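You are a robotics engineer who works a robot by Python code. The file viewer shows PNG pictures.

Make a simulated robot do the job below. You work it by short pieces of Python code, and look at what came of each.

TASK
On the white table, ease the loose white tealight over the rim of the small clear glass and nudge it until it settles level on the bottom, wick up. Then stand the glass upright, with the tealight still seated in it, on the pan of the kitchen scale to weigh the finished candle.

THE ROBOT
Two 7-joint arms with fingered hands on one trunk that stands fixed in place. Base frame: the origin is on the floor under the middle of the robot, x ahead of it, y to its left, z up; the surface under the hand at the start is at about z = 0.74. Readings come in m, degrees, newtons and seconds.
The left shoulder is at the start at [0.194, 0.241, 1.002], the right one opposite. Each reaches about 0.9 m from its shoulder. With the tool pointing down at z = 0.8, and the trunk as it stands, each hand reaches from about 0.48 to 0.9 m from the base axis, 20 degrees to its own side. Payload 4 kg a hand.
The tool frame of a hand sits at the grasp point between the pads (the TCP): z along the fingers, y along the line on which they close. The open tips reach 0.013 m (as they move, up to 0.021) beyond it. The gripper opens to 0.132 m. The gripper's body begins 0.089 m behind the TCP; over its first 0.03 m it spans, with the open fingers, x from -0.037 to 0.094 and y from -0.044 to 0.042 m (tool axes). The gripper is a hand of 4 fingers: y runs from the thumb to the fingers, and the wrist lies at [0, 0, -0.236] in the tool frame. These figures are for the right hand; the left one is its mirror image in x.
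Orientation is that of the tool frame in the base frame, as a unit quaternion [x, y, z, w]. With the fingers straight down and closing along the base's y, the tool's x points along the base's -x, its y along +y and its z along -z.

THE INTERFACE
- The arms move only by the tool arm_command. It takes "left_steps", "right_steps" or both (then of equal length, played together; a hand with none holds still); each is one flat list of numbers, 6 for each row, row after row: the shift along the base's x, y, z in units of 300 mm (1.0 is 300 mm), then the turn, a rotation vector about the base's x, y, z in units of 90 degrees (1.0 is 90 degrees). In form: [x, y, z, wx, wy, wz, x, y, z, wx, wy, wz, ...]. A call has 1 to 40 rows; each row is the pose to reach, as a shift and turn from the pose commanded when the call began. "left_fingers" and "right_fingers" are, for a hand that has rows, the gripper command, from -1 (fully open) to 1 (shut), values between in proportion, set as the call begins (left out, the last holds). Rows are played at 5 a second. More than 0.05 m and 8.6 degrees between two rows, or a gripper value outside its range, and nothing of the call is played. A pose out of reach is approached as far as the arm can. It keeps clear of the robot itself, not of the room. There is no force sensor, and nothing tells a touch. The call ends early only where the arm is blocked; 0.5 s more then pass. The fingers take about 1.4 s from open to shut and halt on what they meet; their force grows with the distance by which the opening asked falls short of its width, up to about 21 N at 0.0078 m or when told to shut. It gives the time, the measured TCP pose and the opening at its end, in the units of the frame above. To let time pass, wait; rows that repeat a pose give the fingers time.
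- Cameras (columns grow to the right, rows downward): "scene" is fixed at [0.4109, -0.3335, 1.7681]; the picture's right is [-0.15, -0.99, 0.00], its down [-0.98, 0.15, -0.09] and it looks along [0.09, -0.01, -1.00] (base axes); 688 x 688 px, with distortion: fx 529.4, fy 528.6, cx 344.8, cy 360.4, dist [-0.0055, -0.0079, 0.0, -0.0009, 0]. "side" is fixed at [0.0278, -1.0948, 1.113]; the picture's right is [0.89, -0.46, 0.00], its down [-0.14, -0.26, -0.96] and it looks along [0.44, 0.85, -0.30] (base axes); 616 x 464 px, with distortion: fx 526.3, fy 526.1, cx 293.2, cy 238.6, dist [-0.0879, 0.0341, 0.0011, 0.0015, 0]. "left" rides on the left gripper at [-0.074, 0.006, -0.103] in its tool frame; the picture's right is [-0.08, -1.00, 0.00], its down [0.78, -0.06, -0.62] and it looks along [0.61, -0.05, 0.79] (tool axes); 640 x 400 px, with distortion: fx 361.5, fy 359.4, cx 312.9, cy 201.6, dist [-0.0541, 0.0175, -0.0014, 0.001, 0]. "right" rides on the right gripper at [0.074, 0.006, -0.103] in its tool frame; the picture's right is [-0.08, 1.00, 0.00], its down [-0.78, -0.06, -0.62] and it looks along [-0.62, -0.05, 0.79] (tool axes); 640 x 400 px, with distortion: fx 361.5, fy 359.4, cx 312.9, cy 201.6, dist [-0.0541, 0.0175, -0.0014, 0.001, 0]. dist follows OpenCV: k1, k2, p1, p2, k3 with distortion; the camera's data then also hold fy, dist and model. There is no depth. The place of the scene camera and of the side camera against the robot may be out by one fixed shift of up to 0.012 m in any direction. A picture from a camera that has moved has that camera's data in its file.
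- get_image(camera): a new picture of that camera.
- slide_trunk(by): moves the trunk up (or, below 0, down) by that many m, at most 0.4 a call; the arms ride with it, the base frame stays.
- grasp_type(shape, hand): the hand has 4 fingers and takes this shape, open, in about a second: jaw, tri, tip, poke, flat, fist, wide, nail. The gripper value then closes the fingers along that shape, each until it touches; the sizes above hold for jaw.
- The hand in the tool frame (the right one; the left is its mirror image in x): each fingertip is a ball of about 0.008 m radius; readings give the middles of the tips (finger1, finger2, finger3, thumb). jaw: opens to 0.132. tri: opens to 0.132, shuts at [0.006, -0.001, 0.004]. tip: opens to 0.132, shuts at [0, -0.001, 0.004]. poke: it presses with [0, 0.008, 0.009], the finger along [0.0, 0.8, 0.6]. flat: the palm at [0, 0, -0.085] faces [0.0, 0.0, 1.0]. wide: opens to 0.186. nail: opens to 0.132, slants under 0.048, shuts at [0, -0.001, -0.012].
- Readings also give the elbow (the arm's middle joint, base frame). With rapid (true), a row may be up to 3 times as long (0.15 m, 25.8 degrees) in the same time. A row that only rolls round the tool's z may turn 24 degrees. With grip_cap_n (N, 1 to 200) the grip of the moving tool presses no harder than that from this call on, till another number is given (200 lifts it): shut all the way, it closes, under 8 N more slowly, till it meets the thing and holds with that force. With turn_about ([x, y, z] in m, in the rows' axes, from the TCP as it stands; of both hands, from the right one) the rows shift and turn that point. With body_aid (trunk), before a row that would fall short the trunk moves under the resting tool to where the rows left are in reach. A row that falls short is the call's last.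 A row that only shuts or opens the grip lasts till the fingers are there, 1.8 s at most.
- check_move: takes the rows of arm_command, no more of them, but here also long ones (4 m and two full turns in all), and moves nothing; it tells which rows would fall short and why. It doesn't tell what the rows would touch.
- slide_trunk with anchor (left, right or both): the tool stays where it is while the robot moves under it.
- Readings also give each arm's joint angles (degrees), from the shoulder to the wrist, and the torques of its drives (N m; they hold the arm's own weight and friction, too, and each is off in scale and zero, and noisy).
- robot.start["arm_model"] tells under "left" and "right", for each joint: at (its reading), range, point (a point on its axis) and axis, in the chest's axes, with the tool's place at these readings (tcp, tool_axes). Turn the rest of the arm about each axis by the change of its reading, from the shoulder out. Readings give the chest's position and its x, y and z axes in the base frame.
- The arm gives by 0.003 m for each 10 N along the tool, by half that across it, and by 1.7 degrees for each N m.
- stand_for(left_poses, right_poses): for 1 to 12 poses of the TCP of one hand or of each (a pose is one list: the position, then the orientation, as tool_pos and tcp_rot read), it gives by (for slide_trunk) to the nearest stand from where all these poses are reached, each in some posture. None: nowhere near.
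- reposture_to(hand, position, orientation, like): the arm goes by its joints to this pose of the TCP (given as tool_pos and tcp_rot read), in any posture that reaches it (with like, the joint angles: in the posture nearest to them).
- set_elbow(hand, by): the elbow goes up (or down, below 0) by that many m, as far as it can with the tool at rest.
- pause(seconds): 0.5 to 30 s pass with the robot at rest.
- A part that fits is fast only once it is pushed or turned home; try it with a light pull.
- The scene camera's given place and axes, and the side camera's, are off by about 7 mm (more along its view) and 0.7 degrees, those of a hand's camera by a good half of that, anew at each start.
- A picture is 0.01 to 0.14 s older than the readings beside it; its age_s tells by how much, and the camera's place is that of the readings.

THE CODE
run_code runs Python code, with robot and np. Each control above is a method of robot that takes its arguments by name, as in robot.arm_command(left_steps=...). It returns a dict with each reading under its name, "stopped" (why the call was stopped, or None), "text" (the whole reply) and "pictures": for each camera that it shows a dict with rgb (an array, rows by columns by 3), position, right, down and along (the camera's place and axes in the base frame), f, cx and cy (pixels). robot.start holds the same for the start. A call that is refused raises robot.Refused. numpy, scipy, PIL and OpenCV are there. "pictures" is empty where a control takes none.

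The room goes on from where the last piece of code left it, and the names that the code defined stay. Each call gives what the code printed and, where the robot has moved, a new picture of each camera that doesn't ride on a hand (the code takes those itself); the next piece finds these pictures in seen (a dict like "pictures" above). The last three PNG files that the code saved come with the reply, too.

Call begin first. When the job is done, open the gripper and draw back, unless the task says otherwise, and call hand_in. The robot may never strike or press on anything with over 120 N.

Request:
begin()

```text
The code runs in /workdir/runs/start0.
clock: 0.0
left_tool_pos: [0.5286, -0.0493, 1.0337]
left_tcp_rot: [-0.001, 1.0, -0.001, 0.001]
left_finger_gap: 0.1318
left_shape: jaw
left_fingertips: [[-0.0232, 0.0739, 0.0052], [-0.0001, 0.0749, 0.0048], [0.0233, 0.0735, 0.0049], [0.0002, -0.0757, 0.0045]]
left_joint angles: [163.6, 7.9, 89.7, 88.0, 128.5, 95.9, -7.9]
left_joint torques: [14.56, 2.85, 5.98, -4.35, -0.04, -0.19, -0.1]
left_elbow: [0.4621, 0.2554, 1.2197]
right_tool_pos: [0.3663, -0.4882, 1.0238]
right_tcp_rot: [0.0, 1.0, 0.0, -0.001]
right_finger_gap: 0.1321
right_shape: jaw
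right_fingertips: [[0.0226, 0.074, 0.0052], [-0.0002, 0.0745, 0.005], [-0.0227, 0.0744, 0.005], [0.0004, -0.0752, 0.0028]]
right_joint angles: [169.6, -15.6, -100.9, 117.1, -138.8, 88.6, -15.2]
right_joint torques: [9.8, -2.03, -5.12, -4.74, 0.02, 0.03, -0.02]
right_elbow: [0.4317, -0.1771, 1.2438]
trunk travel left (down, up): [-0.025, 0.326]
chest position: [0.1783, 0.0007, 1.0139]
chest axes: [[0.8225, 0.0002, -0.5688], [-0.0002, 1.0, 0.0], [0.5688, 0.0001, 0.8225]]
at 0 s; pictures: scene, side
```

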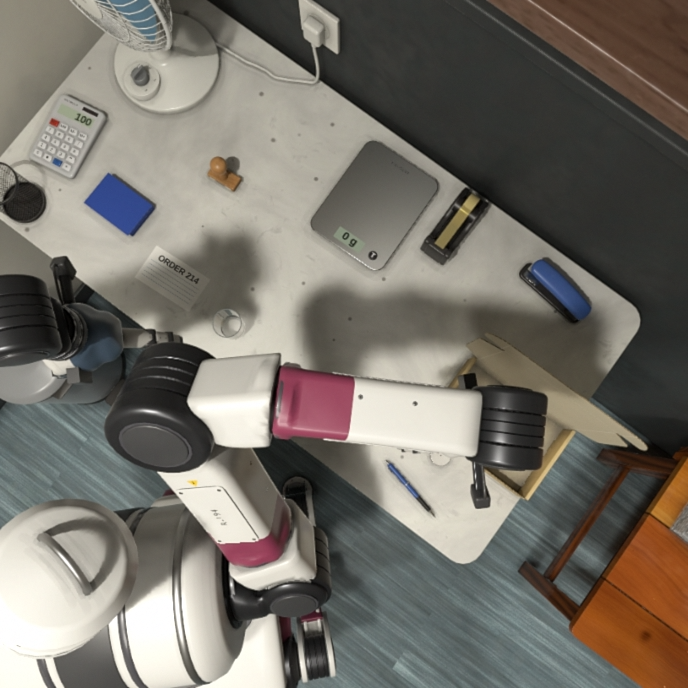

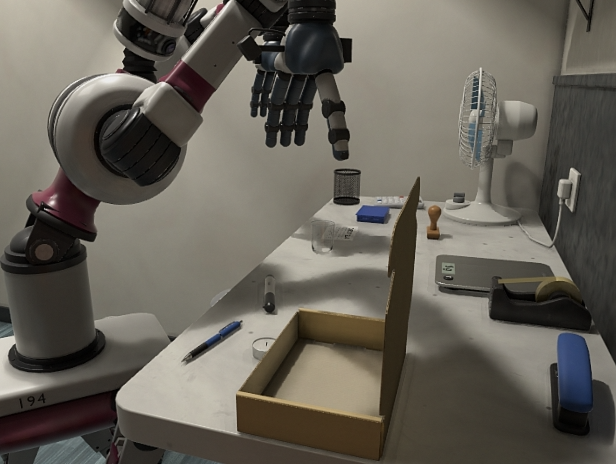

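```python
from PIL import Image
import cv2
print(robot.start.keys())
print(robot.start["arm_model"])
P=robot.start["pictures"]
for k,v in P.items():
    print(k,{a:b for a,b in v.items() if a!='rgb'})
def save(im,name,crop=None,s=1):
    im=np.asarray(im)
    if crop is not None:
        x0,y0,x1,y1=crop; im=im[y0:y1,x0:x1]
    if s!=1: im=cv2.resize(im,None,fx=s,fy=s,interpolation=cv2.INTER_CUBIC)
    Image.fromarray(im).save(name)
r=robot.get_image(camera="right"); R0=r["pictures"]["right"]; print(r["text"])
l=robot.get_image(camera="left"); L0=l["pictures"]["left"]
print({a:b for a,b in R0.items() if a!='rgb'})
save(R0["rgb"],"r.png",s=1.5); save(L0["rgb"],"l.png",s=1.5)
save(P["side"]["rgb"],"s.png",(170,180,450,420),4)
```

```text
dict_keys(['stopped', 'text', 'clock', 'left_tool_pos', 'left_tcp_rot', 'left_finger_gap', 'left_shape', 'left_fingertips', 'left_joint angles', 'left_joint torques', 'left_elbow', 'right_tool_pos', 'right_tcp_rot', 'right_finger_gap', 'right_shape', 'right_fingertips', 'right_joint angles', 'right_joint torques', 'right_elbow', 'trunk travel left (down, up)', 'chest position', 'chest axes', 'pictures', 'arm_model'])
{'left': {'at': [163.64, 7.88, 89.66, 88.0, 128.54, 95.93, -7.91], 'range': [[-66.0, 170.0], [-23.0, 147.0], [-147.0, 147.0], [2.0, 144.0], [-164.0, 164.0], [-115.0, 115.0], [-172.0, 172.0]], 'point': [[0.02, 0.1702, 0.0], [0.02, 0.2412, 0.0], [0.0487, 0.2553, 0.0979], [0.1171, 0.2581, 0.3301], [0.131, 0.1635, 0.3754], [0.1427, -0.0488, 0.4105], [0.174, -0.0488, 0.3653]], 'axis': [[0.0, -1.0, 0.0], [-0.9595, 0.0, 0.2817], [-0.279, -0.1371, -0.9504], [0.9593, 0.0059, -0.2825], [-0.054, 0.9852, -0.1629], [0.8146, 0.1378, 0.5635], [-0.5689, -0.0001, 0.8224]], 'slides': [False, False, False, False, False, False, False], 'tcp': [0.2771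, -0.0488, 0.2161], 'tool_axes': [[-0.8224, -0.0002, -0.5689], [-0.0002, 1.0, -0.0001], [0.5689, 0.0001, -0.8224]]}, 'right': {'at': [169.6, -15.65, -100.9, 117.08, -138.81, 88.6, -15.2], 'range': [[-66.0, 170.0], [-23.0, 147.0], [-147.0, 147.0], [2.0, 144.0], [-164.0, 164.0], [-115.0, 115.0], [-172.0, 172.0]], 'point': [[0.02, -0.1702, 0.0], [0.02, -0.2412, 0.0], [0.0379, -0.2134, 0.0975], [0.0755, -0.1774, 0.334], [0.0578, -0.281, 0.3466], [0.0142, -0.4888, 0.3103], [0.0455, -0.4888, 0.265]], 'axis': [[0.0, -1.0, 0.0], [0.9836, 0.0, -0.1806], [0.1739, 0.2697, 0.9471], [0.975, -0.1821, -0.1272], [-0.2022, -0.9647, -0.1689], [0.7943, -0.2624, 0.548], [0.5678, -0.0002, -0.8232]], 'slides': [False, False, False, False, False, False, False], 'tcp': [0.1484, -0.4889, 0.1157], 'tool_axes': [[-0.8232, 0.0003, -0.5678], [0.0004, 1.0, 0.0], [0.5678, -0.0002, -0.8232]]}}
scene {'position': array([ 0.4109, -0.3335,  1.7681]), 'right': array([-0.1481, -0.989 ,  0.    ]), 'down': array([-0.9849,  0.1475, -0.0905]), 'along': array([ 0.0895, -0.0134, -0.9959]), 'f': 529.4, 'cx': 344.8, 'cy': 360.4, 'fy': 528.6, 'dist': array([-0.0055, -0.0079,  0.    , -0.0009,  0.    ]), 'model': 'radial', 'age_s': 0.095}
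right {'position': array([ 0.2912, -0.4837,  1.1279]), 'right': array([ 0.0768,  0.9971, -0.0013]), 'down': array([ 0.7856, -0.0598,  0.6159]), 'along': array([ 0.6139, -0.0484, -0.7879]), 'f': 361.5, 'cx': 312.9, 'cy': 201.6, 'fy': 359.4, 'dist': array([-0.0541,  0.0175, -0.0014,  0.001 ,  0.    ]), 'model': 'radial', 'age_s': 0.083}
left {'position': array([ 0.6027, -0.0432,  1.1357]), 'right': array([ 0.0775, -0.997 , -0.0011]), 'down': array([-0.7851, -0.0618,  0.6163]), 'along': array([-0.6145, -0.0469, -0.7875]), 'f': 361.5, 'cx': 312.9, 'cy': 201.6, 'fy': 359.4, 'dist': array([-0.0541,  0.0175, -0.0014,  0.001 ,  0.    ]), 'model': 'radial', 'age_s': 0.096}
side {'position': array([ 0.0278, -1.0948,  1.113 ]), 'right': array([ 0.8863, -0.463 ,  0.    ]), 'down': array([-0.1372, -0.2627, -0.9551]), 'along': array([ 0.4422,  0.8465, -0.2963]), 'f': 526.3, 'cx': 293.2, 'cy': 238.6, 'fy': 526.1, 'dist': array([-0.0879,  0.0341,  0.0011,  0.0015,  0.    ]), 'model': 'radial', 'age_s': 0.108}
taken
{'position': array([ 0.2912, -0.4837,  1.1279]), 'right': array([ 0.0768,  0.9971, -0.0013]), 'down': array([ 0.7856, -0.0598,  0.6159]), 'along': array([ 0.6139, -0.0484, -0.7879]), 'f': 361.5, 'cx': 312.9, 'cy': 201.6, 'fy': 359.4, 'dist': array([-0.0541,  0.0175, -0.0014,  0.001 ,  0.    ]), 'model': 'radial', 'age_s': 0.083}
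at 0 s; pictures: r.png, l.png, s.png
```

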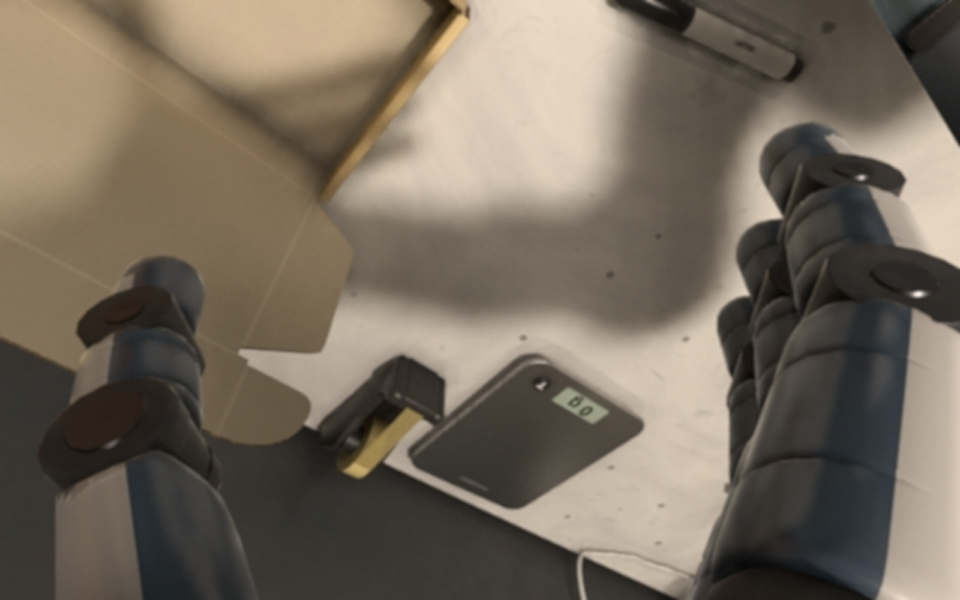

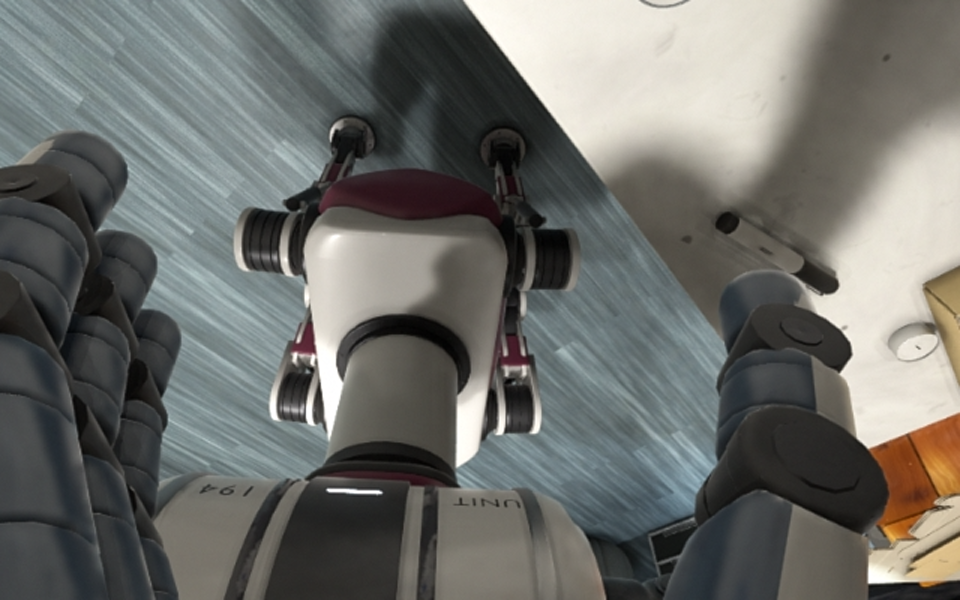

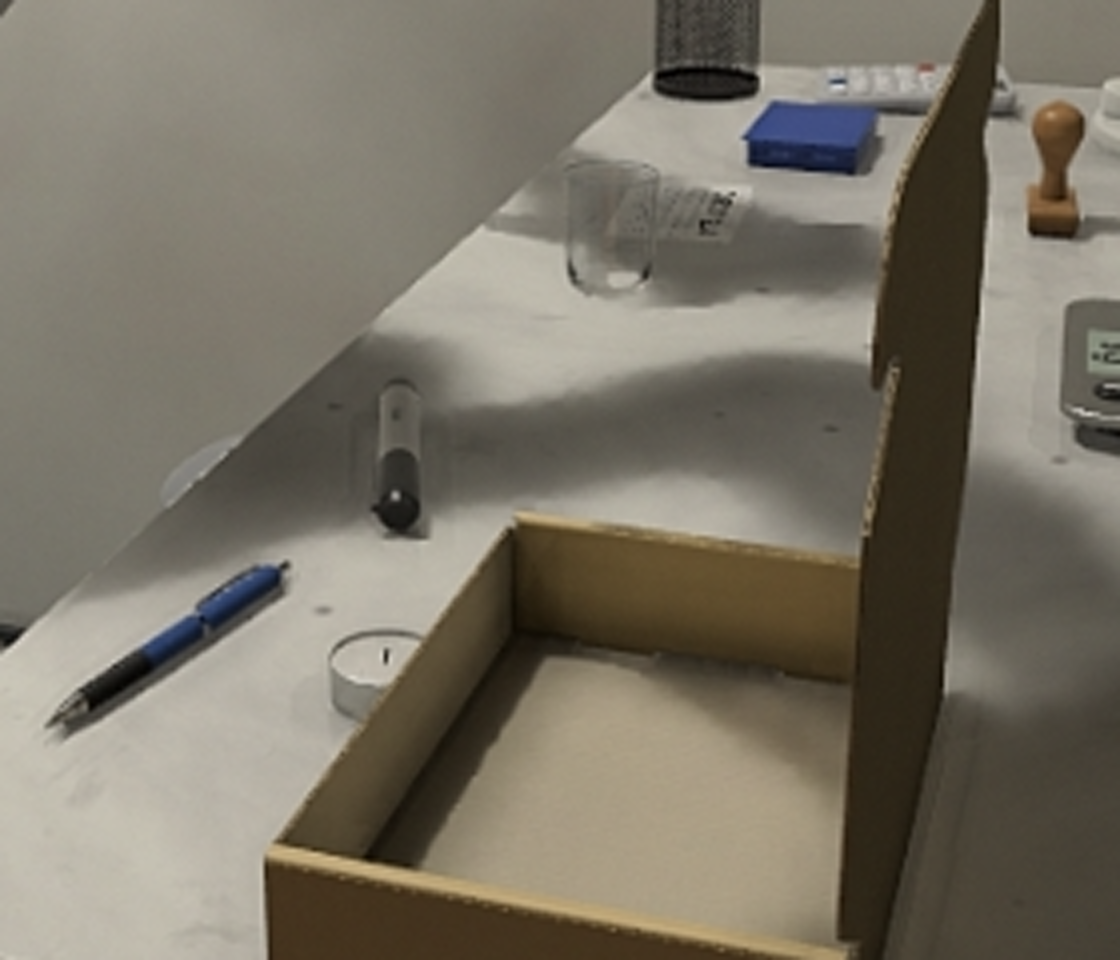

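```python
from scipy.spatial.transform import Rotation as Rot
def Kd(c): return np.array([[c['f'],0,c['cx']],[0,c.get('fy',c['f']),c['cy']],[0,0,1.]]), np.array(c['dist'],float)
def Rc(c):
    M=np.array([c['right'],c['down'],c['along']],float).T
    u,s,vt=np.linalg.svd(M); return u@vt
def ray(c,uv):
    K,d=Kd(c); n=cv2.undistortPoints(np.array([[uv]],float),K,d)[0,0]
    v=Rc(c)@np.array([n[0],n[1],1.]); return np.array(c['position'],float), v/np.linalg.norm(v)
def onz(c,uv,z):
    o,v=ray(c,uv); return o+v*(z-o[2])/v[2]
def proj(c,X):
    X=np.atleast_2d(np.array(X,float)); K,d=Kd(c)
    Xc=(X-np.array(c['position']))@Rc(c)
    return cv2.projectPoints(Xc,np.zeros(3),np.zeros(3),K,d)[0][:,0]
def tri(obs):
    A=np.zeros((3,3));b=np.zeros(3)
    for c,uv in obs:
        o,v=ray(c,uv); M=np.eye(3)-np.outer(v,v); A+=M;b+=M@o
    X=np.linalg.solve(A,b)
    return X,[np.round(proj(c,X)[0]-np.array(uv),1) for c,uv in obs]
np.set_printoptions(precision=4,suppress=True)
S0=P['scene'];D0=P['side']
print('tealight',tri([(S0,(440,457)),(D0,(170+385/4,180+660/4)),(L0,(915/1.5,346/1.5))]))
print('glass bottom',tri([(S0,(230,322)),(D0,(170+611/4,180+280/4))]))
print('glass top',tri([(S0,(226,323)),(D0,(170+613/4,180+170/4))]))
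print('pen tip',tri([(S0,(434,515)),(D0,(170+48/4,180+725/4))]))
for n,uv in dict(scale=(375,205),b1=(527,499),b2=(574,432),lid=(648,449),lid2=(487,333),b3=(470,355)).items(): print(n,onz(S0,uv,0.76),onz(S0,uv,0.95))
print('lidtop',tri([(S0,(648,449)),(D0,(418,177))]))
save(S0['rgb'],'a.png',(180,270,290,380),8)
save(S0['rgb'],'b.png',(350,310,660,570),3.5)
save(L0['rgb'],'c.png',(520,150,640,270),8)
```

```text
tealight (array([ 0.2931, -0.4991,  0.7588]), [array([1. , 0.3]), array([-2.4, -1.4]), array([ 0.8, -2.7])])
glass bottom (array([ 0.6087, -0.1338,  0.7387]), [array([-0.7,  1.7]), array([ 1.6, -0.1])])
glass top (array([ 0.5989, -0.1413,  0.8056]), [array([ 0.2, -0.5]), array([-0.4,  0. ])])
pen tip (array([ 0.1854, -0.4704,  0.7444]), [array([-0.1,  0.8]), array([1.1, 0.1])])
scale [ 0.7965 -0.4514  0.76  ] [ 0.7238 -0.4292  0.95  ]
b1 [ 0.1931 -0.6458  0.76  ] [ 0.2341 -0.5869  0.95  ]
b2 [ 0.3024 -0.7562  0.76  ] [ 0.3229 -0.6765  0.95  ]
lid [ 0.2499 -0.8894  0.76  ] [ 0.2803 -0.7847  0.95  ]
lid2 [ 0.5134 -0.6254  0.76  ] [ 0.4941 -0.5704  0.95  ]
b3 [ 0.4763 -0.5858  0.76  ] [ 0.4639 -0.5383  0.95  ]
lidtop (array([ 0.305 , -0.7527,  1.0299]), [array([  6.8, -10. ]), array([-20. ,   3.4])])
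at 0 s; pictures: a.png, b.png, c.png
```

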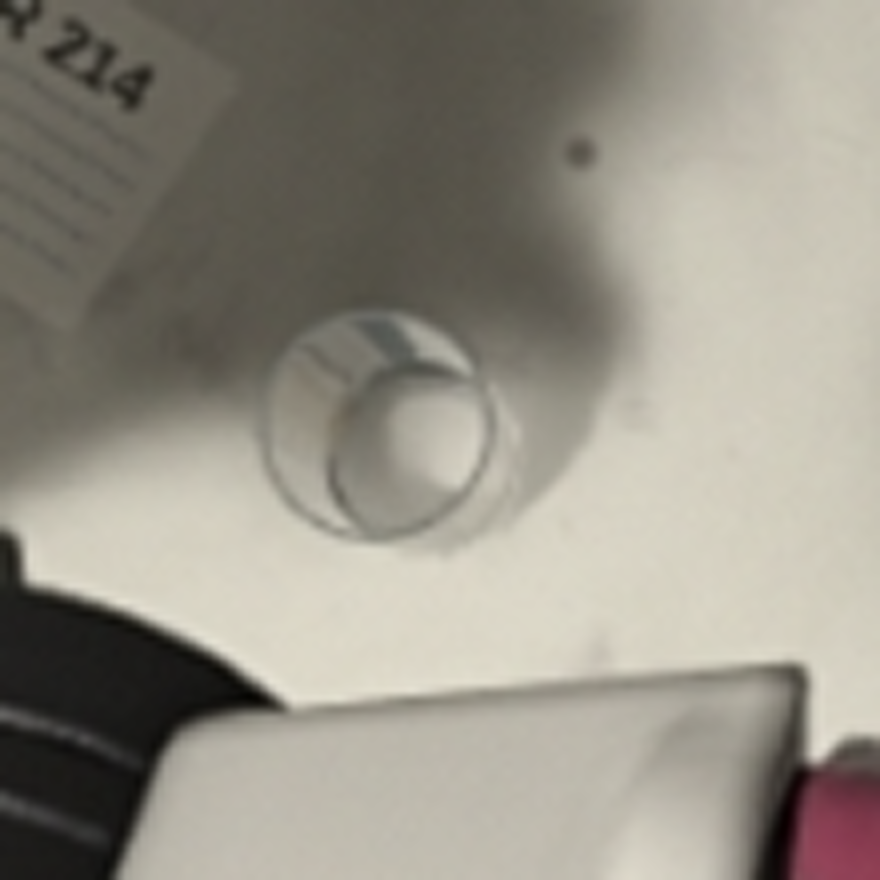

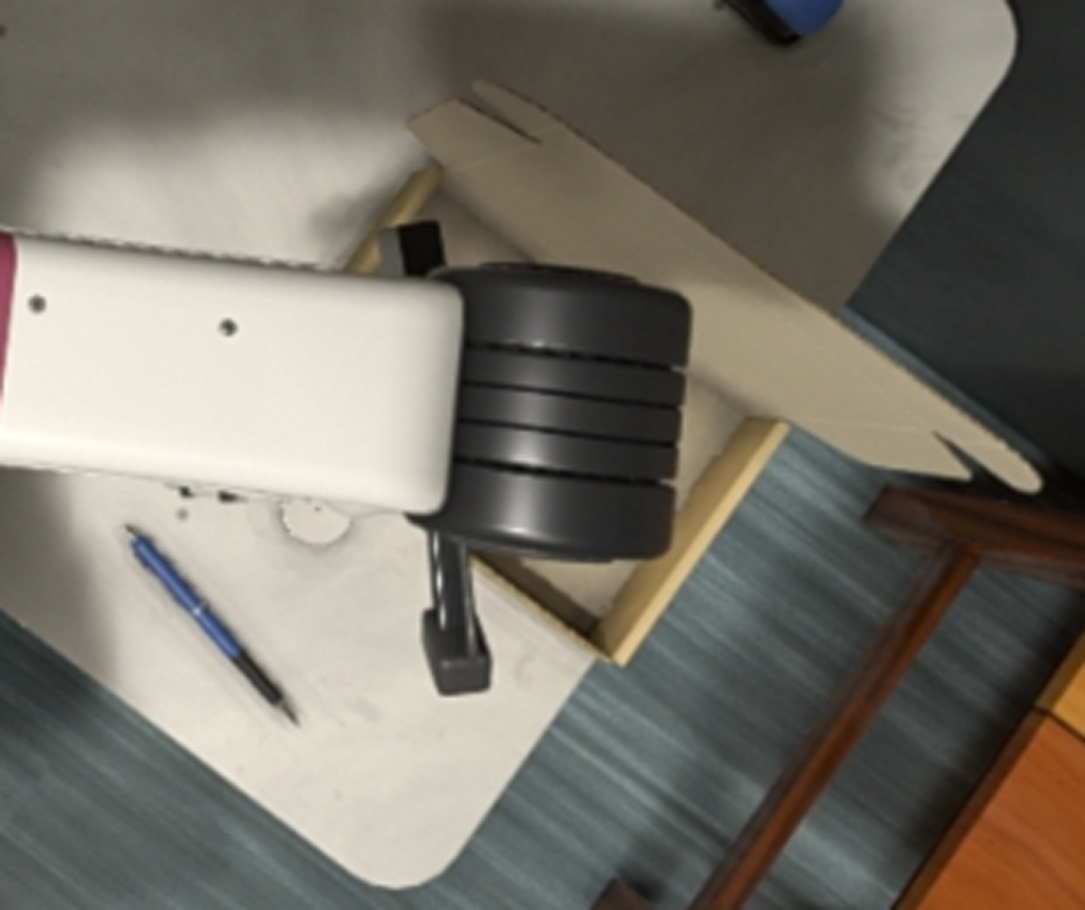

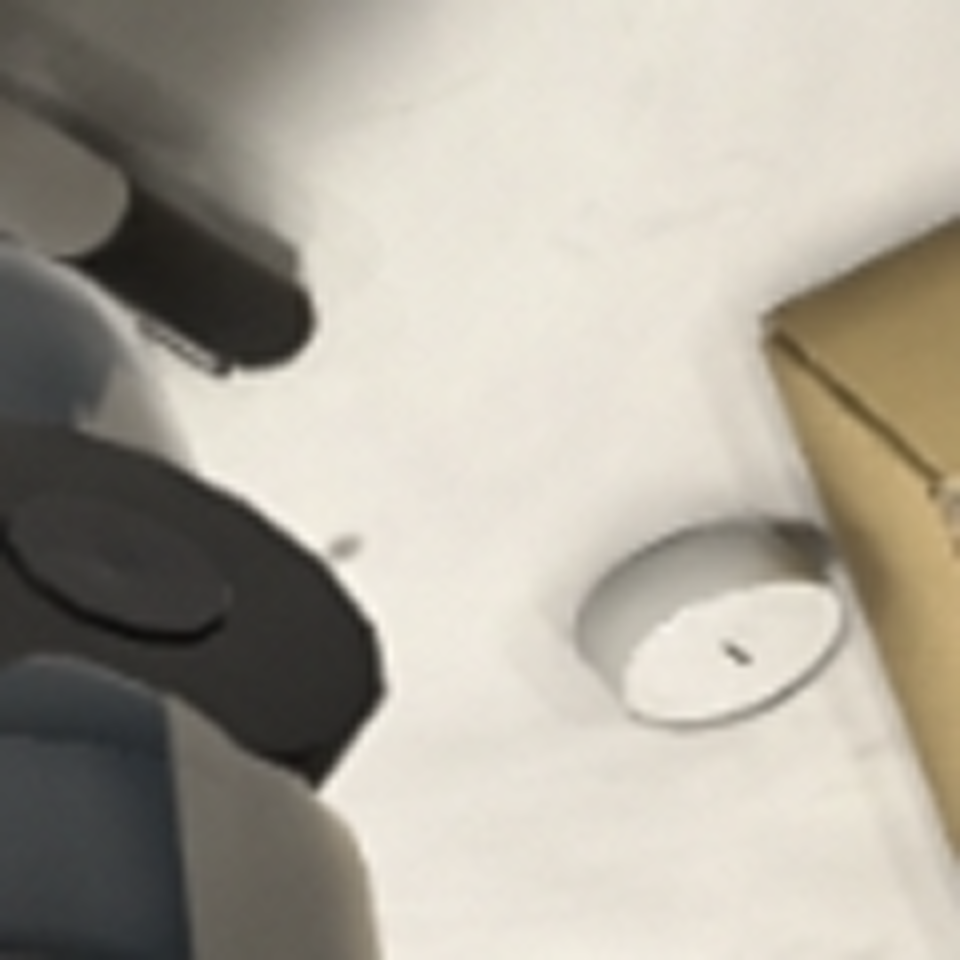

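```python
print('box near corner top',tri([(S0,(350+612/3.5,310+655/3.5)),(D0,(170+272/4,180+850/4))]))
print('box far corner top',tri([(R0,(462/1.5,8/1.5)),(D0,(170+516/4,180+518/4)),(L0,(520+940/8,150+490/8))]))
print('box far corner bottom',onz(L0,(520+765/8,150+322/8),0.742))
print('lid corner',tri([(S0,(487,333)),(R0,(290/1.5,430/1.5))]))
print('lid flap',tri([(S0,(467,346)),(R0,(322/1.5,350/1.5))]))
print('marker',onz(R0,(790/1.5,68/1.5),0.75),onz(L0,(727/1.5,222/1.5),0.75),onz(L0,(830/1.5,284/1.5),0.75))
state={}
def upd(r):
    for k,v in r.items():
        if k not in('pictures','text'): state[k]=v
    return r
upd(robot.start)
def pose(h): return np.array(state[h+'_tool_pos']),Rot.from_quat(state[h+'_tcp_rot'])
cmd={h:pose(h) for h in('left','right')}
DOWN=Rot.from_quat([0,1,0,0])
def yaw(d): return Rot.from_euler('z',d,degrees=True)*DOWN
def rows_to(h,wps,step=0.03,astep=6,hold=0):
    p0,R0_=cmd[h]; rows=[]; p,R=p0,R0_
    for (q,Q) in wps:
        q=np.array(q,float); Q=R if Q is None else Q
        dv=(Q*R.inv()).as_rotvec()
        n=max(1,int(np.ceil(max(np.linalg.norm(q-p)/step,np.degrees(np.linalg.norm(dv))/astep))))
        for i in range(1,n+1):
            t=i/n; pi=p+(q-p)*t; Ri=Rot.from_rotvec(dv*t)*R
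            rows.append(list((pi-p0)/0.3)+list((Ri*R0_.inv()).as_rotvec()/(np.pi/2)))
        p,R=q,Q
    rows+= [rows[-1]]*hold
    return rows,(p,R)
def flat(rows): return [float(x) for r in rows for x in r]
def show(h):
    p,R=pose(h); print(h,'pos',p,'err mm',np.round((p-cmd[h][0])*1000,1),'ang err',round(np.degrees((R*cmd[h][1].inv()).magnitude()),2),'gap',state[h+'_finger_gap'],'q',state[h+'_joint angles'],'elbow',state[h+'_elbow'])
def check(h,wps):
    rows,_=rows_to(h,wps,step=0.05,astep=8)
    r=robot.check_move(**{h+'_steps':flat(rows)}); print(r['text']); return r
def move(h,wps,step=0.03,astep=6,hold=0,f=None,**kw):
    rows,end=rows_to(h,wps,step,astep,hold)
    assert len(rows)<=40,len(rows)
    a={h+'_steps':flat(rows)}; a.update(kw)
    if f is not None: a[h+'_fingers']=float(f)
    r=upd(robot.arm_command(**a))
    if r['stopped']:
        print('STOPPED',r['stopped']); print(r['text']); cmd[h]=pose(h)
    else: cmd[h]=end
    show(h); return r
def pic(c):
    r=robot.get_image(camera=c); return r['pictures'][c]
check('right',[((0.25,-0.45,1.0),yaw(-45)),((0.26,-0.465,0.87),None),((0.293,-0.499,0.85),None),((0.293,-0.499,0.75),None)])
```

```text
box near corner top (array([ 0.2021, -0.6338,  0.7871]), [array([-0.1,  0.4]), array([0.7, 0. ])])
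box far corner top (array([ 0.348 , -0.4889,  0.7895]), [array([4.5, 3.9]), array([-3.5,  3.2]), array([6. , 0.8])])
box far corner bottom [ 0.3478 -0.4836  0.742 ]
lid corner (array([ 0.4904, -0.5756,  0.9635]), [array([6.1, 0.6]), array([13.2, -0.7])])
lid flap (array([ 0.4775, -0.5586,  0.9225]), [array([10. ,  0.6]), array([20.9, -0.6])])
marker [ 0.4021 -0.2771  0.75  ] [ 0.4016 -0.2693  0.75  ] [ 0.3477 -0.3867  0.75  ]
right hand would fall short: row 9 (row 9: joint 4 at its end (1 is at the shoulder); short by 0.02 m and 0.0 degrees; another posture of the arm reaches the last pose; with body_aid the robot looks for a place from which the rows are in reach)
right fingertips at the last pose, as now bent (base frame): [[0.329, -0.431, 0.745], [0.345, -0.447, 0.745], [0.361, -0.464, 0.745], [0.239, -0.553, 0.746]]
at 0 s; pictures: scene, side
```

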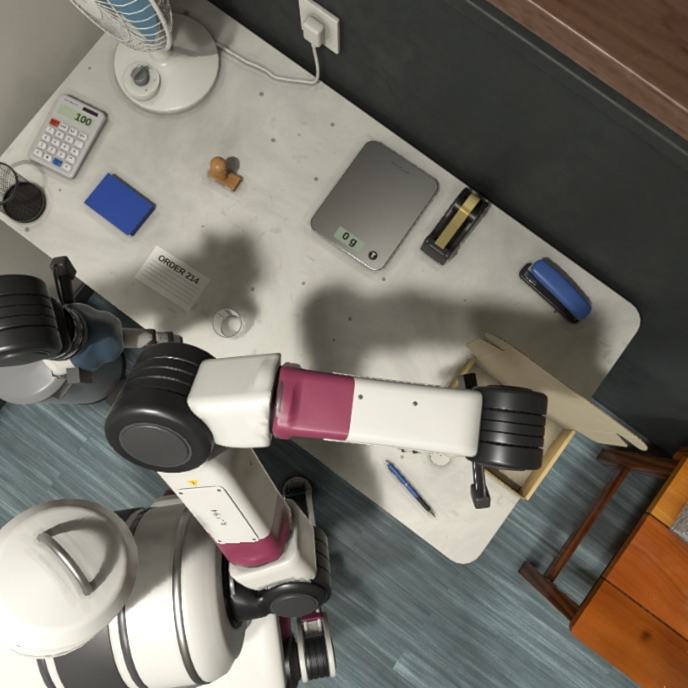

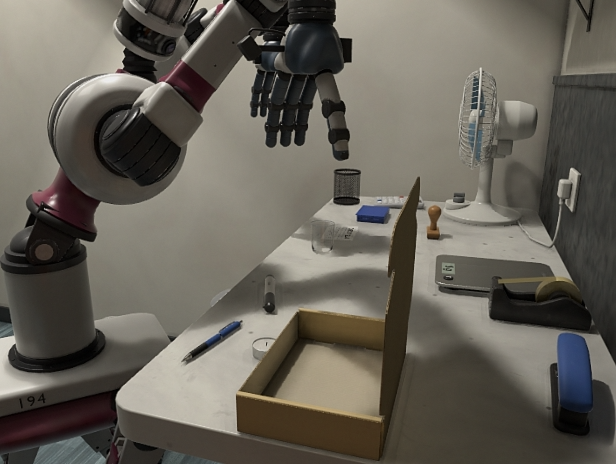

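```python
def PS(p,R): return [float(x) for x in p]+[float(x) for x in R.as_quat()]
for name,ps in dict(
 tea=[PS((0.293,-0.499,0.75),yaw(-45)),PS((0.293,-0.499,0.85),yaw(-45)),PS((0.26,-0.465,0.87),yaw(-45))],
 glass=[PS((0.6,-0.137,0.82),yaw(0)),PS((0.6,-0.137,0.78),yaw(0))],
 scale=[PS((0.8,-0.45,0.80),yaw(-45)),PS((0.8,-0.45,0.88),yaw(-45))]).items():
    r=robot.stand_for(right_poses=ps); print(name,r['text'])
r=robot.stand_for(right_poses=[PS((0.293,-0.499,0.75),yaw(-45)),PS((0.293,-0.499,0.85),yaw(-45)),PS((0.26,-0.465,0.87),yaw(-45)),PS((0.6,-0.137,0.82),yaw(0)),PS((0.8,-0.45,0.80),yaw(-45))]); print(r['text'])
```

```text
tea by: 0.1
glass by: 0.0
scale by: None
by: None
at 0 s; pictures: scene, side
```

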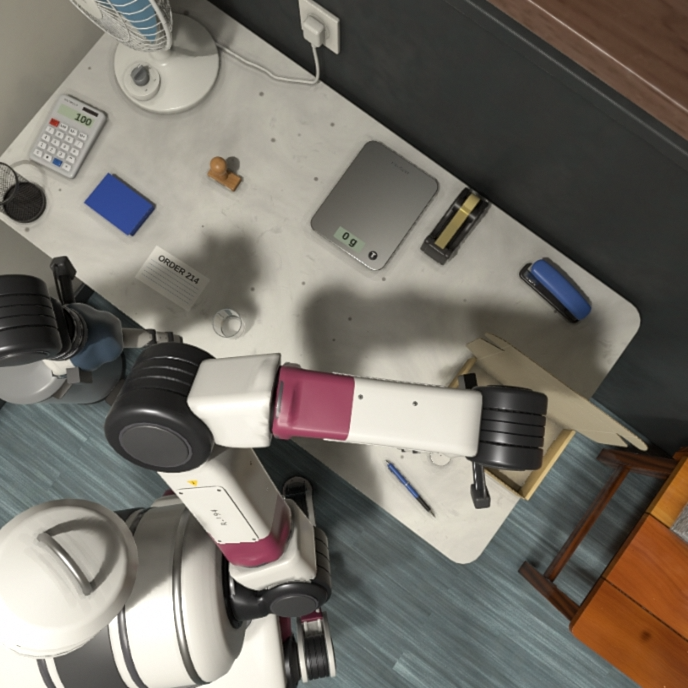

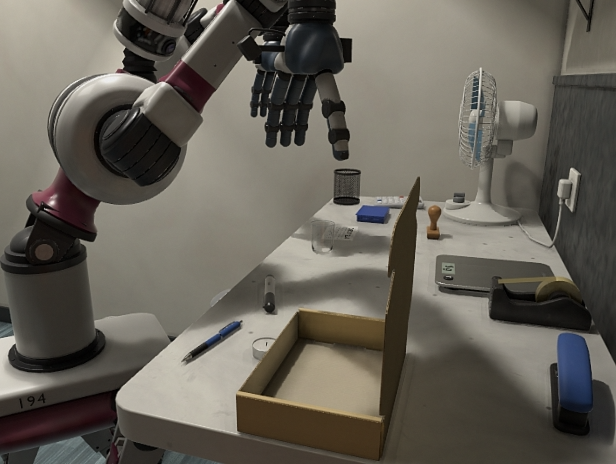

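```python
AM=robot.start['arm_model']
def fk(h,q,chest=None):
    m=AM[h]; T=np.eye(4); pts=[]
    for i in range(7):
        a=np.array(m['axis'][i]);a=a/np.linalg.norm(a);p=np.array(m['point'][i])
        pts.append((T@np.r_[p,1])[:3])
        R=Rot.from_rotvec(a*np.radians(q[i]-m['at'][i])).as_matrix()
        Ti=np.eye(4);Ti[:3,:3]=R;Ti[:3,3]=p-R@p; T=T@Ti
    E=np.eye(4);E[:3,:3]=np.array(m['tool_axes']).T;E[:3,3]=m['tcp']
    C=np.eye(4); cp,ca=chest if chest is not None else (state['chest position'],state['chest axes'])
    C[:3,:3]=np.array(ca).T;C[:3,3]=cp
    T=C@T@E
    return T,[(C@np.r_[p,1])[:3] for p in pts]
CH0=(state['chest position'],state['chest axes'])
print(fk('right',state['right_joint angles'])[0])
r=upd(robot.slide_trunk(by=0.12)); print(r['text'])
cmd={h:pose(h) for h in('left','right')}
print(fk('right',state['right_joint angles']))
```

```text
[[-1.      0.001  -0.001   0.3661]
 [ 0.0009  1.      0.0007 -0.4882]
 [ 0.001   0.0006 -1.      1.0244]
 [ 0.      0.      0.      1.    ]]
clock: 2.1
left_tool_pos: [0.531, -0.0486, 1.1514]
left_tcp_rot: [0.0, 1.0, 0.001, -0.003]
left_finger_gap: 0.1318
left_shape: jaw
left_fingertips: [[-0.0232, 0.0739, 0.0052], [-0.0001, 0.0749, 0.0048], [0.0233, 0.0735, 0.0049], [0.0002, -0.0757, 0.0045]]
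left_joint angles: [138.6, 3.0, 83.5, 70.3, 125.3, 98.2, -22.2]
left_joint torques: [17.49, 3.57, 5.97, -3.57, 0.05, -0.11, 0.01]
left_elbow: [0.3895, 0.2288, 1.3262]
right_tool_pos: [0.3677, -0.4886, 1.1425]
right_tcp_rot: [0.0, 1.0, 0.0, -0.002]
right_finger_gap: 0.1321
right_shape: jaw
right_fingertips: [[0.0226, 0.074, 0.0052], [-0.0002, 0.0745, 0.005], [-0.0227, 0.0744, 0.005], [0.0004, -0.0752, 0.0028]]
right_joint angles: [148.8, -16.7, -88.0, 108.0, -135.5, 87.8, 0.6]
right_joint torques: [12.22, -2.25, -6.16, -4.83, -0.08, 0.09, -0.1]
right_elbow: [0.3417, -0.1728, 1.3694]
trunk travel left (down, up): [-0.145, 0.206]
chest position: [0.089, 0.0004, 1.1318]
chest axes: [[0.9746, 0.0, -0.2242], [0.0, 1.0, 0.0], [0.2242, 0.0, 0.9746]]
(array([[-1.0001,  0.0026, -0.0044,  0.3672],
       [ 0.0026,  1.    ,  0.0012, -0.4883],
       [ 0.0044,  0.0012, -1.0001,  1.1414],
       [ 0.    ,  0.    ,  0.    ,  1.    ]]), [array([ 0.1085, -0.1698,  1.1273]), array([ 0.1085, -0.2408,  1.1273]), array([ 0.1772, -0.2112,  1.1981]), array([ 0.3444, -0.1713,  1.3687]), array([ 0.3666, -0.2733,  1.3862]), array([ 0.3683, -0.4885,  1.3778]), array([ 0.3681, -0.4885,  1.3227])])
at 2 s; pictures: scene, side
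```

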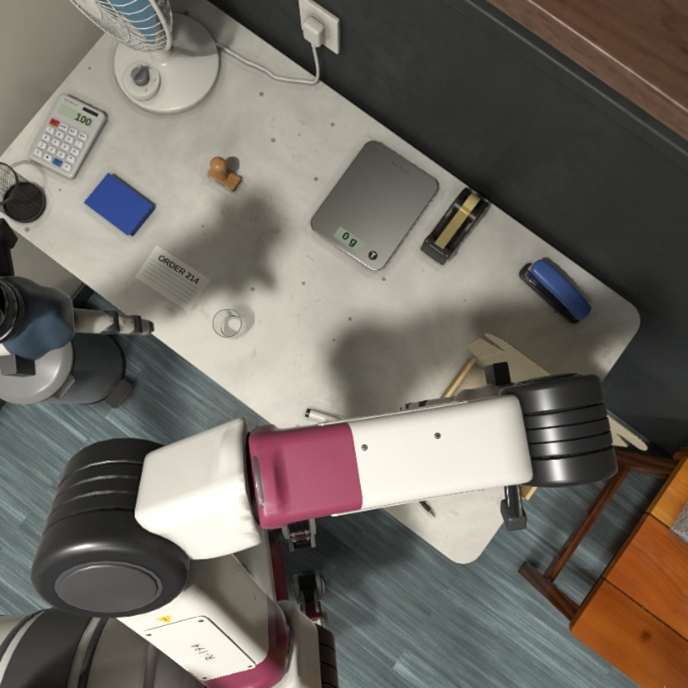

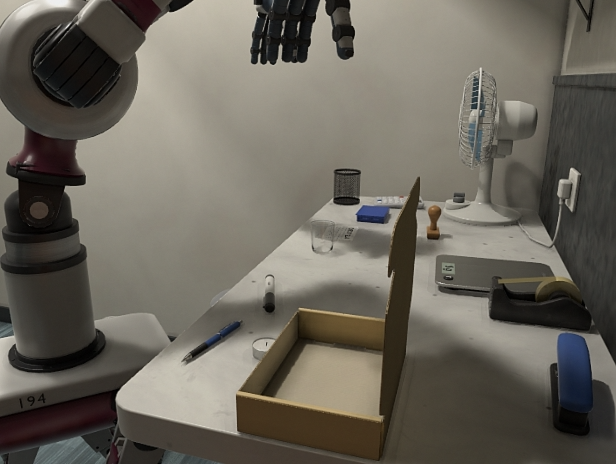

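```python
check('right',[((0.27,-0.43,1.05),yaw(-45)),((0.255,-0.46,0.88),None),((0.293,-0.499,0.85),None),((0.293,-0.499,0.75),None)])
check('right',[((0.27,-0.43,1.05),yaw(-45)),((0.24,-0.445,0.90),None)])
```

```text
every row is in reach
right fingertips at the last pose, as now bent (base frame): [[0.327, -0.431, 0.746], [0.343, -0.447, 0.746], [0.36, -0.463, 0.746], [0.238, -0.552, 0.747]]
right hand would fall short: row 8, 9, 10 (row 8: joint 4 at its end (1 is at the shoulder); short by 0.01 m and 0.0 degrees; the last pose is in reach with the trunk moved by 0.05 m; with body_aid the robot looks for a place from which the rows are in reach)
right fingertips at the last pose, as now bent (base frame): [[0.274, -0.377, 0.896], [0.29, -0.393, 0.896], [0.307, -0.409, 0.896], [0.185, -0.498, 0.897]]
at 2 s; pictures: scene, side
```

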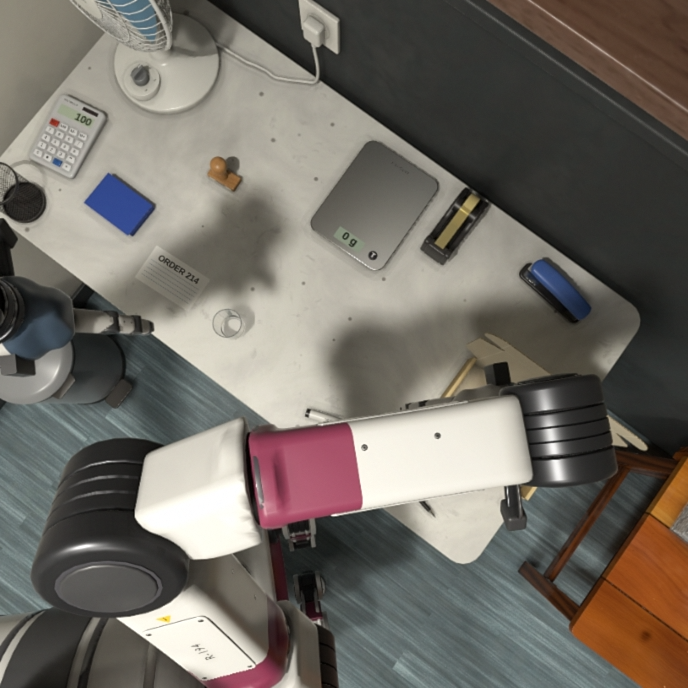

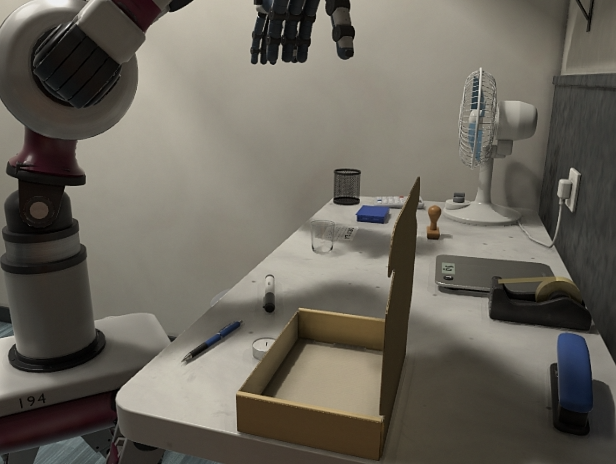

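```python
check('left',[((0.47,0.25,1.12),None)])
check('right',[((0.42,-0.30,1.05),None),((0.53,-0.14,0.92),None),((0.56,-0.14,0.87),None)])
move('left',[((0.47,0.25,1.12),None)],step=0.04)
move('right',[((0.42,-0.30,1.05),yaw(0)),((0.53,-0.14,0.92),None)],step=0.04,hold=1)
G1=pic('right'); save(G1['rgb'],'a.png',s=1.6)
```

```text
every row is in reach
left fingertips at the last pose, as now bent (base frame): [[0.491, 0.324, 1.117], [0.468, 0.324, 1.117], [0.445, 0.324, 1.117], [0.468, 0.174, 1.118]]
right hand would fall short: row 2, 3, 4, 5, 6, 7, 8, 9, 10, 11, 12 (row 2: the arm would meet the robot's body; short by 0.041 m and 0.0 degrees; the last pose is in reach with the trunk moved by 0.05 m; with body_aid the robot looks for a place from which the rows are in reach)
right fingertips at the last pose, as now bent (base frame): [[0.535, -0.066, 0.866], [0.558, -0.066, 0.866], [0.581, -0.066, 0.866], [0.558, -0.215, 0.867]]
left pos [0.4679 0.2505 1.1204] err mm [-2.1  0.5  0.4] ang err 0.36 gap 0.1318 q [143.4, 53.2, 79.7, 110.6, 120.6, 102.4, -31.4] elbow [0.287, 0.5005, 1.2732]
right pos [ 0.3774 -0.4455  1.1233] err mm [-152.6 -305.5  203.3] ang err 0.0 gap 0.1321 q [114.8, -17.0, -120.1, 114.4, -116.6, 114.3, -16.3] elbow [0.43, -0.1646, 1.2178]
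at 6 s; pictures: scene, side, a.png
```

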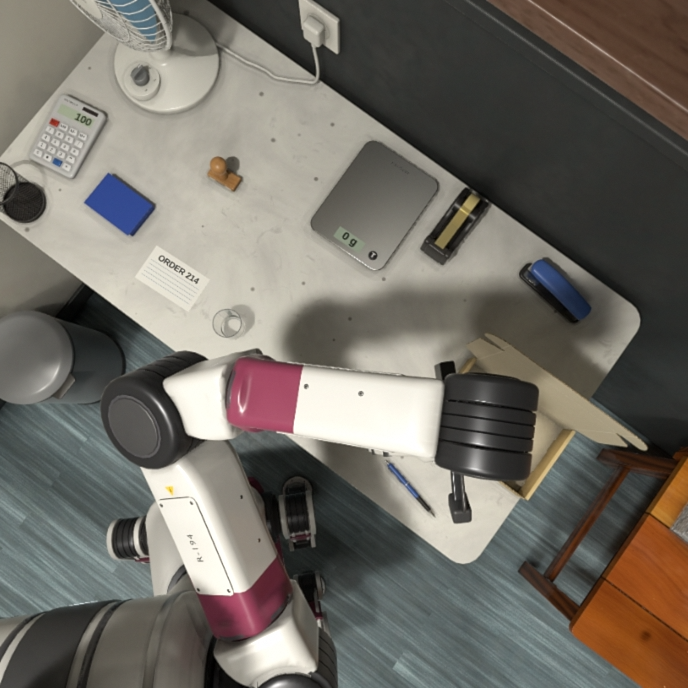

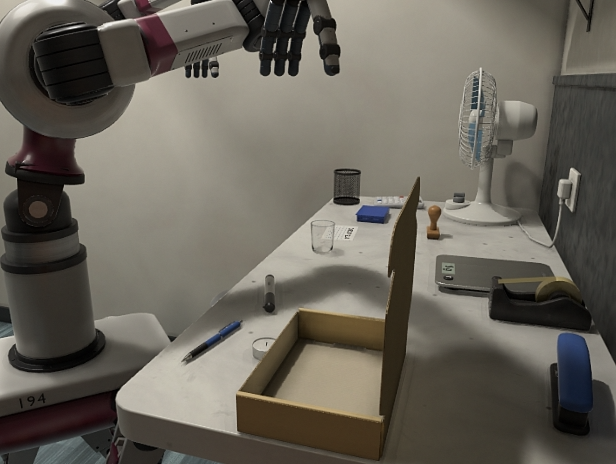

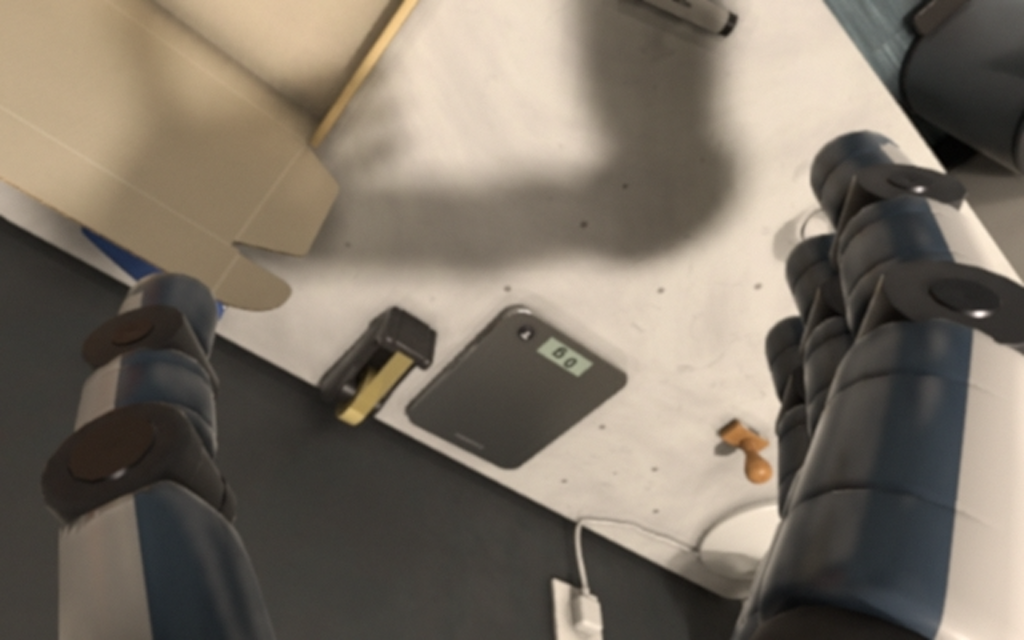

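```python
cmd['right']=pose('right')
def move(h,wps,step=0.03,astep=6,hold=0,f=None,chk=True,**kw):
    rows,end=rows_to(h,wps,step,astep,hold)
    assert len(rows)<=40,len(rows)
    a={h+'_steps':flat(rows)}
    if chk:
        t=robot.check_move(**a)['text']
        if 'every row is in reach' not in t: raise RuntimeError(t)
    a.update(kw)
    if f is not None: a[h+'_fingers']=float(f)
    r=upd(robot.arm_command(**a))
    cmd[h]=end; show(h)
    if r['stopped'] or np.linalg.norm(pose(h)[0]-end[0])>0.008:
        print('STOPPED/short',r['stopped']); print(r['text']); cmd[h]=pose(h)
    return r
from scipy.optimize import least_squares
def ik(h,p,R,q0,chest=None,w=0.002):
    lo,hi=np.array(AM[h]['range']).T
    q0=np.clip(q0,lo+1,hi-1)
    def res(q):
        T,_=fk(h,q,chest)
        return np.r_[(T[:3,3]-p)*100,(Rot.from_matrix(T[:3,:3])*R.inv()).as_rotvec()*30,w*(q-q0)]
    s=least_squares(res,q0,bounds=(lo,hi)); T,pts=fk(h,s.x,chest)
    return s.x,np.linalg.norm(res(s.x)[:6]),pts[3],np.min(np.minimum(s.x-lo,hi-s.x))
def iks(h,p,R,n=40,chest=None):
    lo,hi=np.array(AM[h]['range']).T; out=[]; rng=np.random.default_rng(0)
    for i in range(n):
        q,e,el,mg=ik(h,np.array(p),R,rng.uniform(lo,hi),chest,w=1e-4)
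        if e<0.05: out.append((mg,q,el))
    out.sort(key=lambda t:-t[0])
    for mg,q,el in out[:8]: print(round(mg,1),np.round(q),np.round(el,2))
    return out
print('glass'); iks('right',(0.6,-0.137,0.82),yaw(0),20)
print('tea'); iks('right',(0.293,-0.499,0.75),yaw(-45),20);
```

```text
glass
47.7 [117.  25.  56.  90. -75. -63. -32.] [ 0.42 -0.36  1.19]
37.5 [128.  15.  36.  90. -56. -48. -40.] [ 0.42 -0.31  1.25]
34.3 [131.  11.  32.  90. -50. -45. -44.] [ 0.42 -0.29  1.27]
31.4 [ 96.  31.  87.  90. -95. -84. -31.] [ 0.41 -0.39  1.09]
26.4 [133.   8.  27.  90. 138.  42. 132.] [ 0.42 -0.27  1.28]
24.8 [118.  24.  54.  90. 106.  62. 147.] [ 0.42 -0.36  1.2 ]
22.6 [133.   6.  25.  90. 141.  41. 129.] [ 0.41 -0.26  1.28]
21.6 [136.  -1.  16.  90. -21. -36. -62.] [ 0.41 -0.22  1.29]
tea
16.9 [153.  41. -39. 127. -23.   2. -75.] [ 0.28 -0.48  1.3 ]
16.9 [118. 114.  52. 127.  70.  75. 153.] [-0.   -0.56  1.08]
16.9 [151.  39. -39. 127. -56.   3. -42.] [ 0.29 -0.47  1.3 ]
16.9 [105.  -1. -60. 127. -73.  65.   6.] [ 0.45 -0.26  1.13]
16.9 [152.  40. -39. 127. 139.  -2. 123.] [ 0.29 -0.48  1.3 ]
16.8 [  78.  108.   80.  127. -106.  -59.  -22.] [ 0.04 -0.58  1.16]
16.8 [  78.  108.   80.  127. -106.  -59.  -22.] [ 0.04 -0.58  1.16]
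15.1 [150. 132.  39. 127.  59.  98. 142.] [-0.02 -0.51  0.96]
at 6 s; pictures: none, as the robot has not moved
```

```python
tp=np.array((0.48,-0.33,1.08))
q,e,el,mg=ik('right',tp,yaw(0),np.array([130,50,50,100,-70,-70,-35.])); print(q,e,el,mg)
qa=np.array(state['right_joint angles'])
for t in np.linspace(0,1,9):
    T,pts=fk('right',qa+(q-qa)*t); print(round(t,2),T[:3,3],pts[3],T[:3,2])
try:
    r=upd(robot.reposture_to(hand='right',position=list(map(float,tp)),orientation=list(map(float,yaw(0).as_quat())),like=list(map(float,q))))
    print(r['stopped']); cmd['right']=(tp,yaw(0)); show('right')
except robot.Refused as e: print('refused',e)
```

```text
[153.9314  61.0241  58.814  110.4132 -63.4045 -96.4244 -45.746 ] 0.00034879667948299744 [ 0.2367 -0.5291  1.2675] 16.068579480629268
0.0 [ 0.3774 -0.4457  1.122 ] [ 0.4313 -0.1663  1.2154] [-0.0003 -0.0002 -1.0001]
0.12 [ 0.3558 -0.5525  1.0196] [ 0.4341 -0.2281  1.2346] [-0.0298 -0.0627 -0.9977]
0.25 [ 0.3495 -0.6008  0.9032] [ 0.4259 -0.2859  1.2503] [-0.0093 -0.1115 -0.9938]
0.38 [ 0.3692 -0.5901  0.8005] [ 0.4091 -0.3381  1.2625] [ 0.0286 -0.1487 -0.9886]
0.5 [ 0.413  -0.5331  0.7404] [ 0.3856 -0.3845  1.2718] [ 0.0519 -0.1664 -0.9848]
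0.62 [ 0.4677 -0.452   0.743 ] [ 0.3565 -0.4259  1.2783] [ 0.047  -0.1523 -0.9873]
0.75 [ 0.5118 -0.3744  0.8132] [ 0.3218 -0.4634  1.2813] [ 0.0227 -0.1037 -0.9944]
0.88 [ 0.5218 -0.3274  0.9368] [ 0.2817 -0.4979  1.2787] [-0.0004 -0.0404 -0.9993]
1.0 [ 0.48 -0.33  1.08] [ 0.2367 -0.5291  1.2675] [-0.      0.     -1.0001]
refused it found no way there; nothing moved
at 6 s; pictures: scene, side
```

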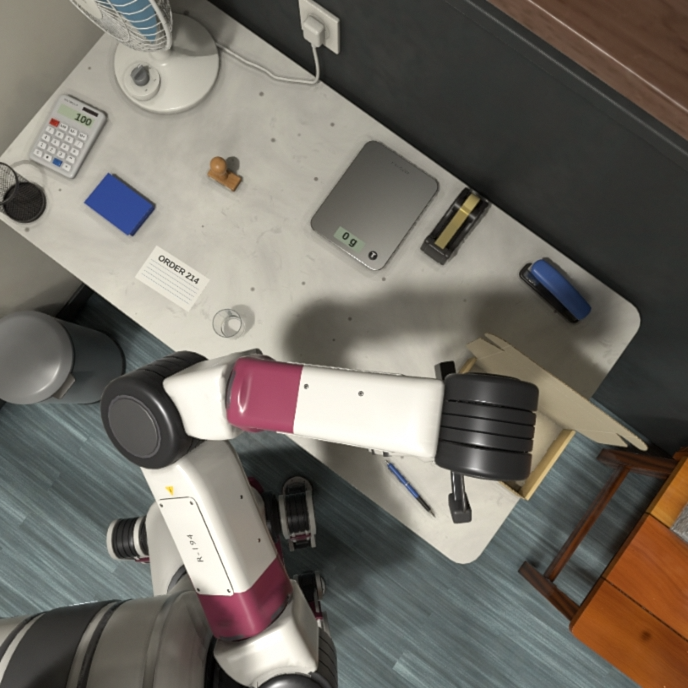

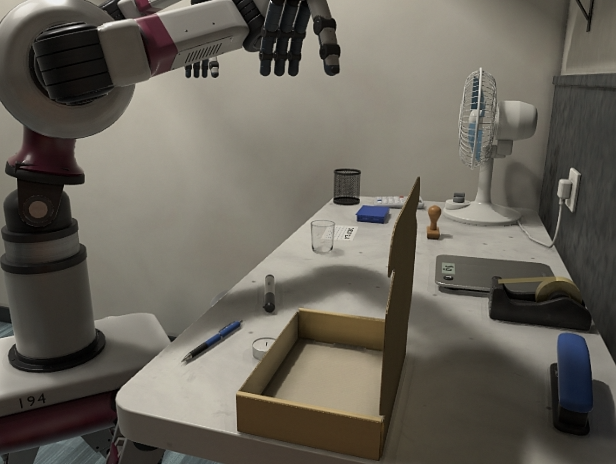

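```python
for wps in ([((0.38,-0.46,1.05),yaw(0)),((0.40,-0.43,0.97),None),((0.40,-0.40,0.92),None)],
            [((0.37,-0.48,1.10),yaw(0)),((0.33,-0.46,0.98),None),((0.33,-0.44,0.90),None)],
            [((0.38,-0.46,1.05),yaw(0)),((0.40,-0.43,0.97),None),((0.5,-0.3,0.90),None)]):
    check('right',wps)
for p in [(0.40,-0.40,0.92),(0.33,-0.44,0.90)]:
    print(p); o=iks('right',p,yaw(0),30)
```

```text
right hand would fall short: row 3, 4, 5, 6 (row 3: the arm would meet the robot's body; short by 0.032 m and 0.0 degrees; another posture of the arm reaches the last pose; with body_aid the robot looks for a place from which the rows are in reach)
right fingertips at the last pose, as now bent (base frame): [[0.377, -0.326, 0.914], [0.4, -0.326, 0.914], [0.423, -0.326, 0.914], [0.4, -0.475, 0.915]]
right hand would fall short: row 5, 6 (row 5: the arm would meet the robot's body; short by 0.029 m and 0.0 degrees; another posture of the arm reaches the last pose; with body_aid the robot looks for a place from which the rows are in reach)
right fingertips at the last pose, as now bent (base frame): [[0.307, -0.366, 0.894], [0.33, -0.366, 0.894], [0.353, -0.366, 0.894], [0.33, -0.515, 0.895]]
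right hand would fall short: row 3, 4, 5, 6, 7, 8 (row 3: the arm would meet the robot's body; short by 0.032 m and 0.0 degrees; another posture of the arm reaches the last pose; with body_aid the robot looks for a place from which the rows are in reach)
right fingertips at the last pose, as now bent (base frame): [[0.477, -0.226, 0.894], [0.5, -0.226, 0.894], [0.523, -0.226, 0.894], [0.5, -0.375, 0.895]]
(0.4, -0.4, 0.92)
14.0 [150.  89.  47. 130.  94.  93. 131.] [ 0.14 -0.58  1.14]
14.0 [ 84.  89. 114. 130.  93.  94. 131.] [ 0.14 -0.58  1.13]
14.0 [ 75.  89. 123. 130. -87. -95. -49.] [ 0.14 -0.58  1.13]
14.0 [120.  89.  77. 130. -87. -94. -49.] [ 0.14 -0.58  1.13]
14.0 [115.  89.  83. 130. -87. -94. -49.] [ 0.14 -0.58  1.13]
14.0 [ 99.  89.  99. 130. -87. -94. -49.] [ 0.14 -0.58  1.13]
12.3 [ 156.  -11.  -41.  130. -127.   39.   13.] [ 0.33 -0.2   1.39]
7.5 [ 59.  89. 140. 130.  93.  95. 131.] [ 0.14 -0.58  1.13]
(0.33, -0.44, 0.9)
7.0 [128. 107.  70. 137.  89.  99. 122.] [ 0.05 -0.58  1.09]
7.0 [ 82. 106. 109. 137.  93.  85. 121.] [ 0.05 -0.58  1.16]
7.0 [ 63. 109. 124. 137.  95.  78. 121.] [ 0.05 -0.57  1.2 ]
6.9 [ 158.   -1.  -48.  137. -123.   31.   -5.] [ 0.32 -0.26  1.4 ]
6.9 [ 45. 115. 136. 137. -82. -69. -60.] [ 0.06 -0.56  1.25]
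6.9 [ 87. 106. 104. 137. -88. -86. -58.] [ 0.04 -0.58  1.15]
6.9 [ 95. 106.  98. 137. -88. -89. -58.] [ 0.04 -0.58  1.14]
6.9 [112. 105.  83. 137. -90. -94. -58.] [ 0.05 -0.58  1.12]
at 6 s; pictures: scene, side
```

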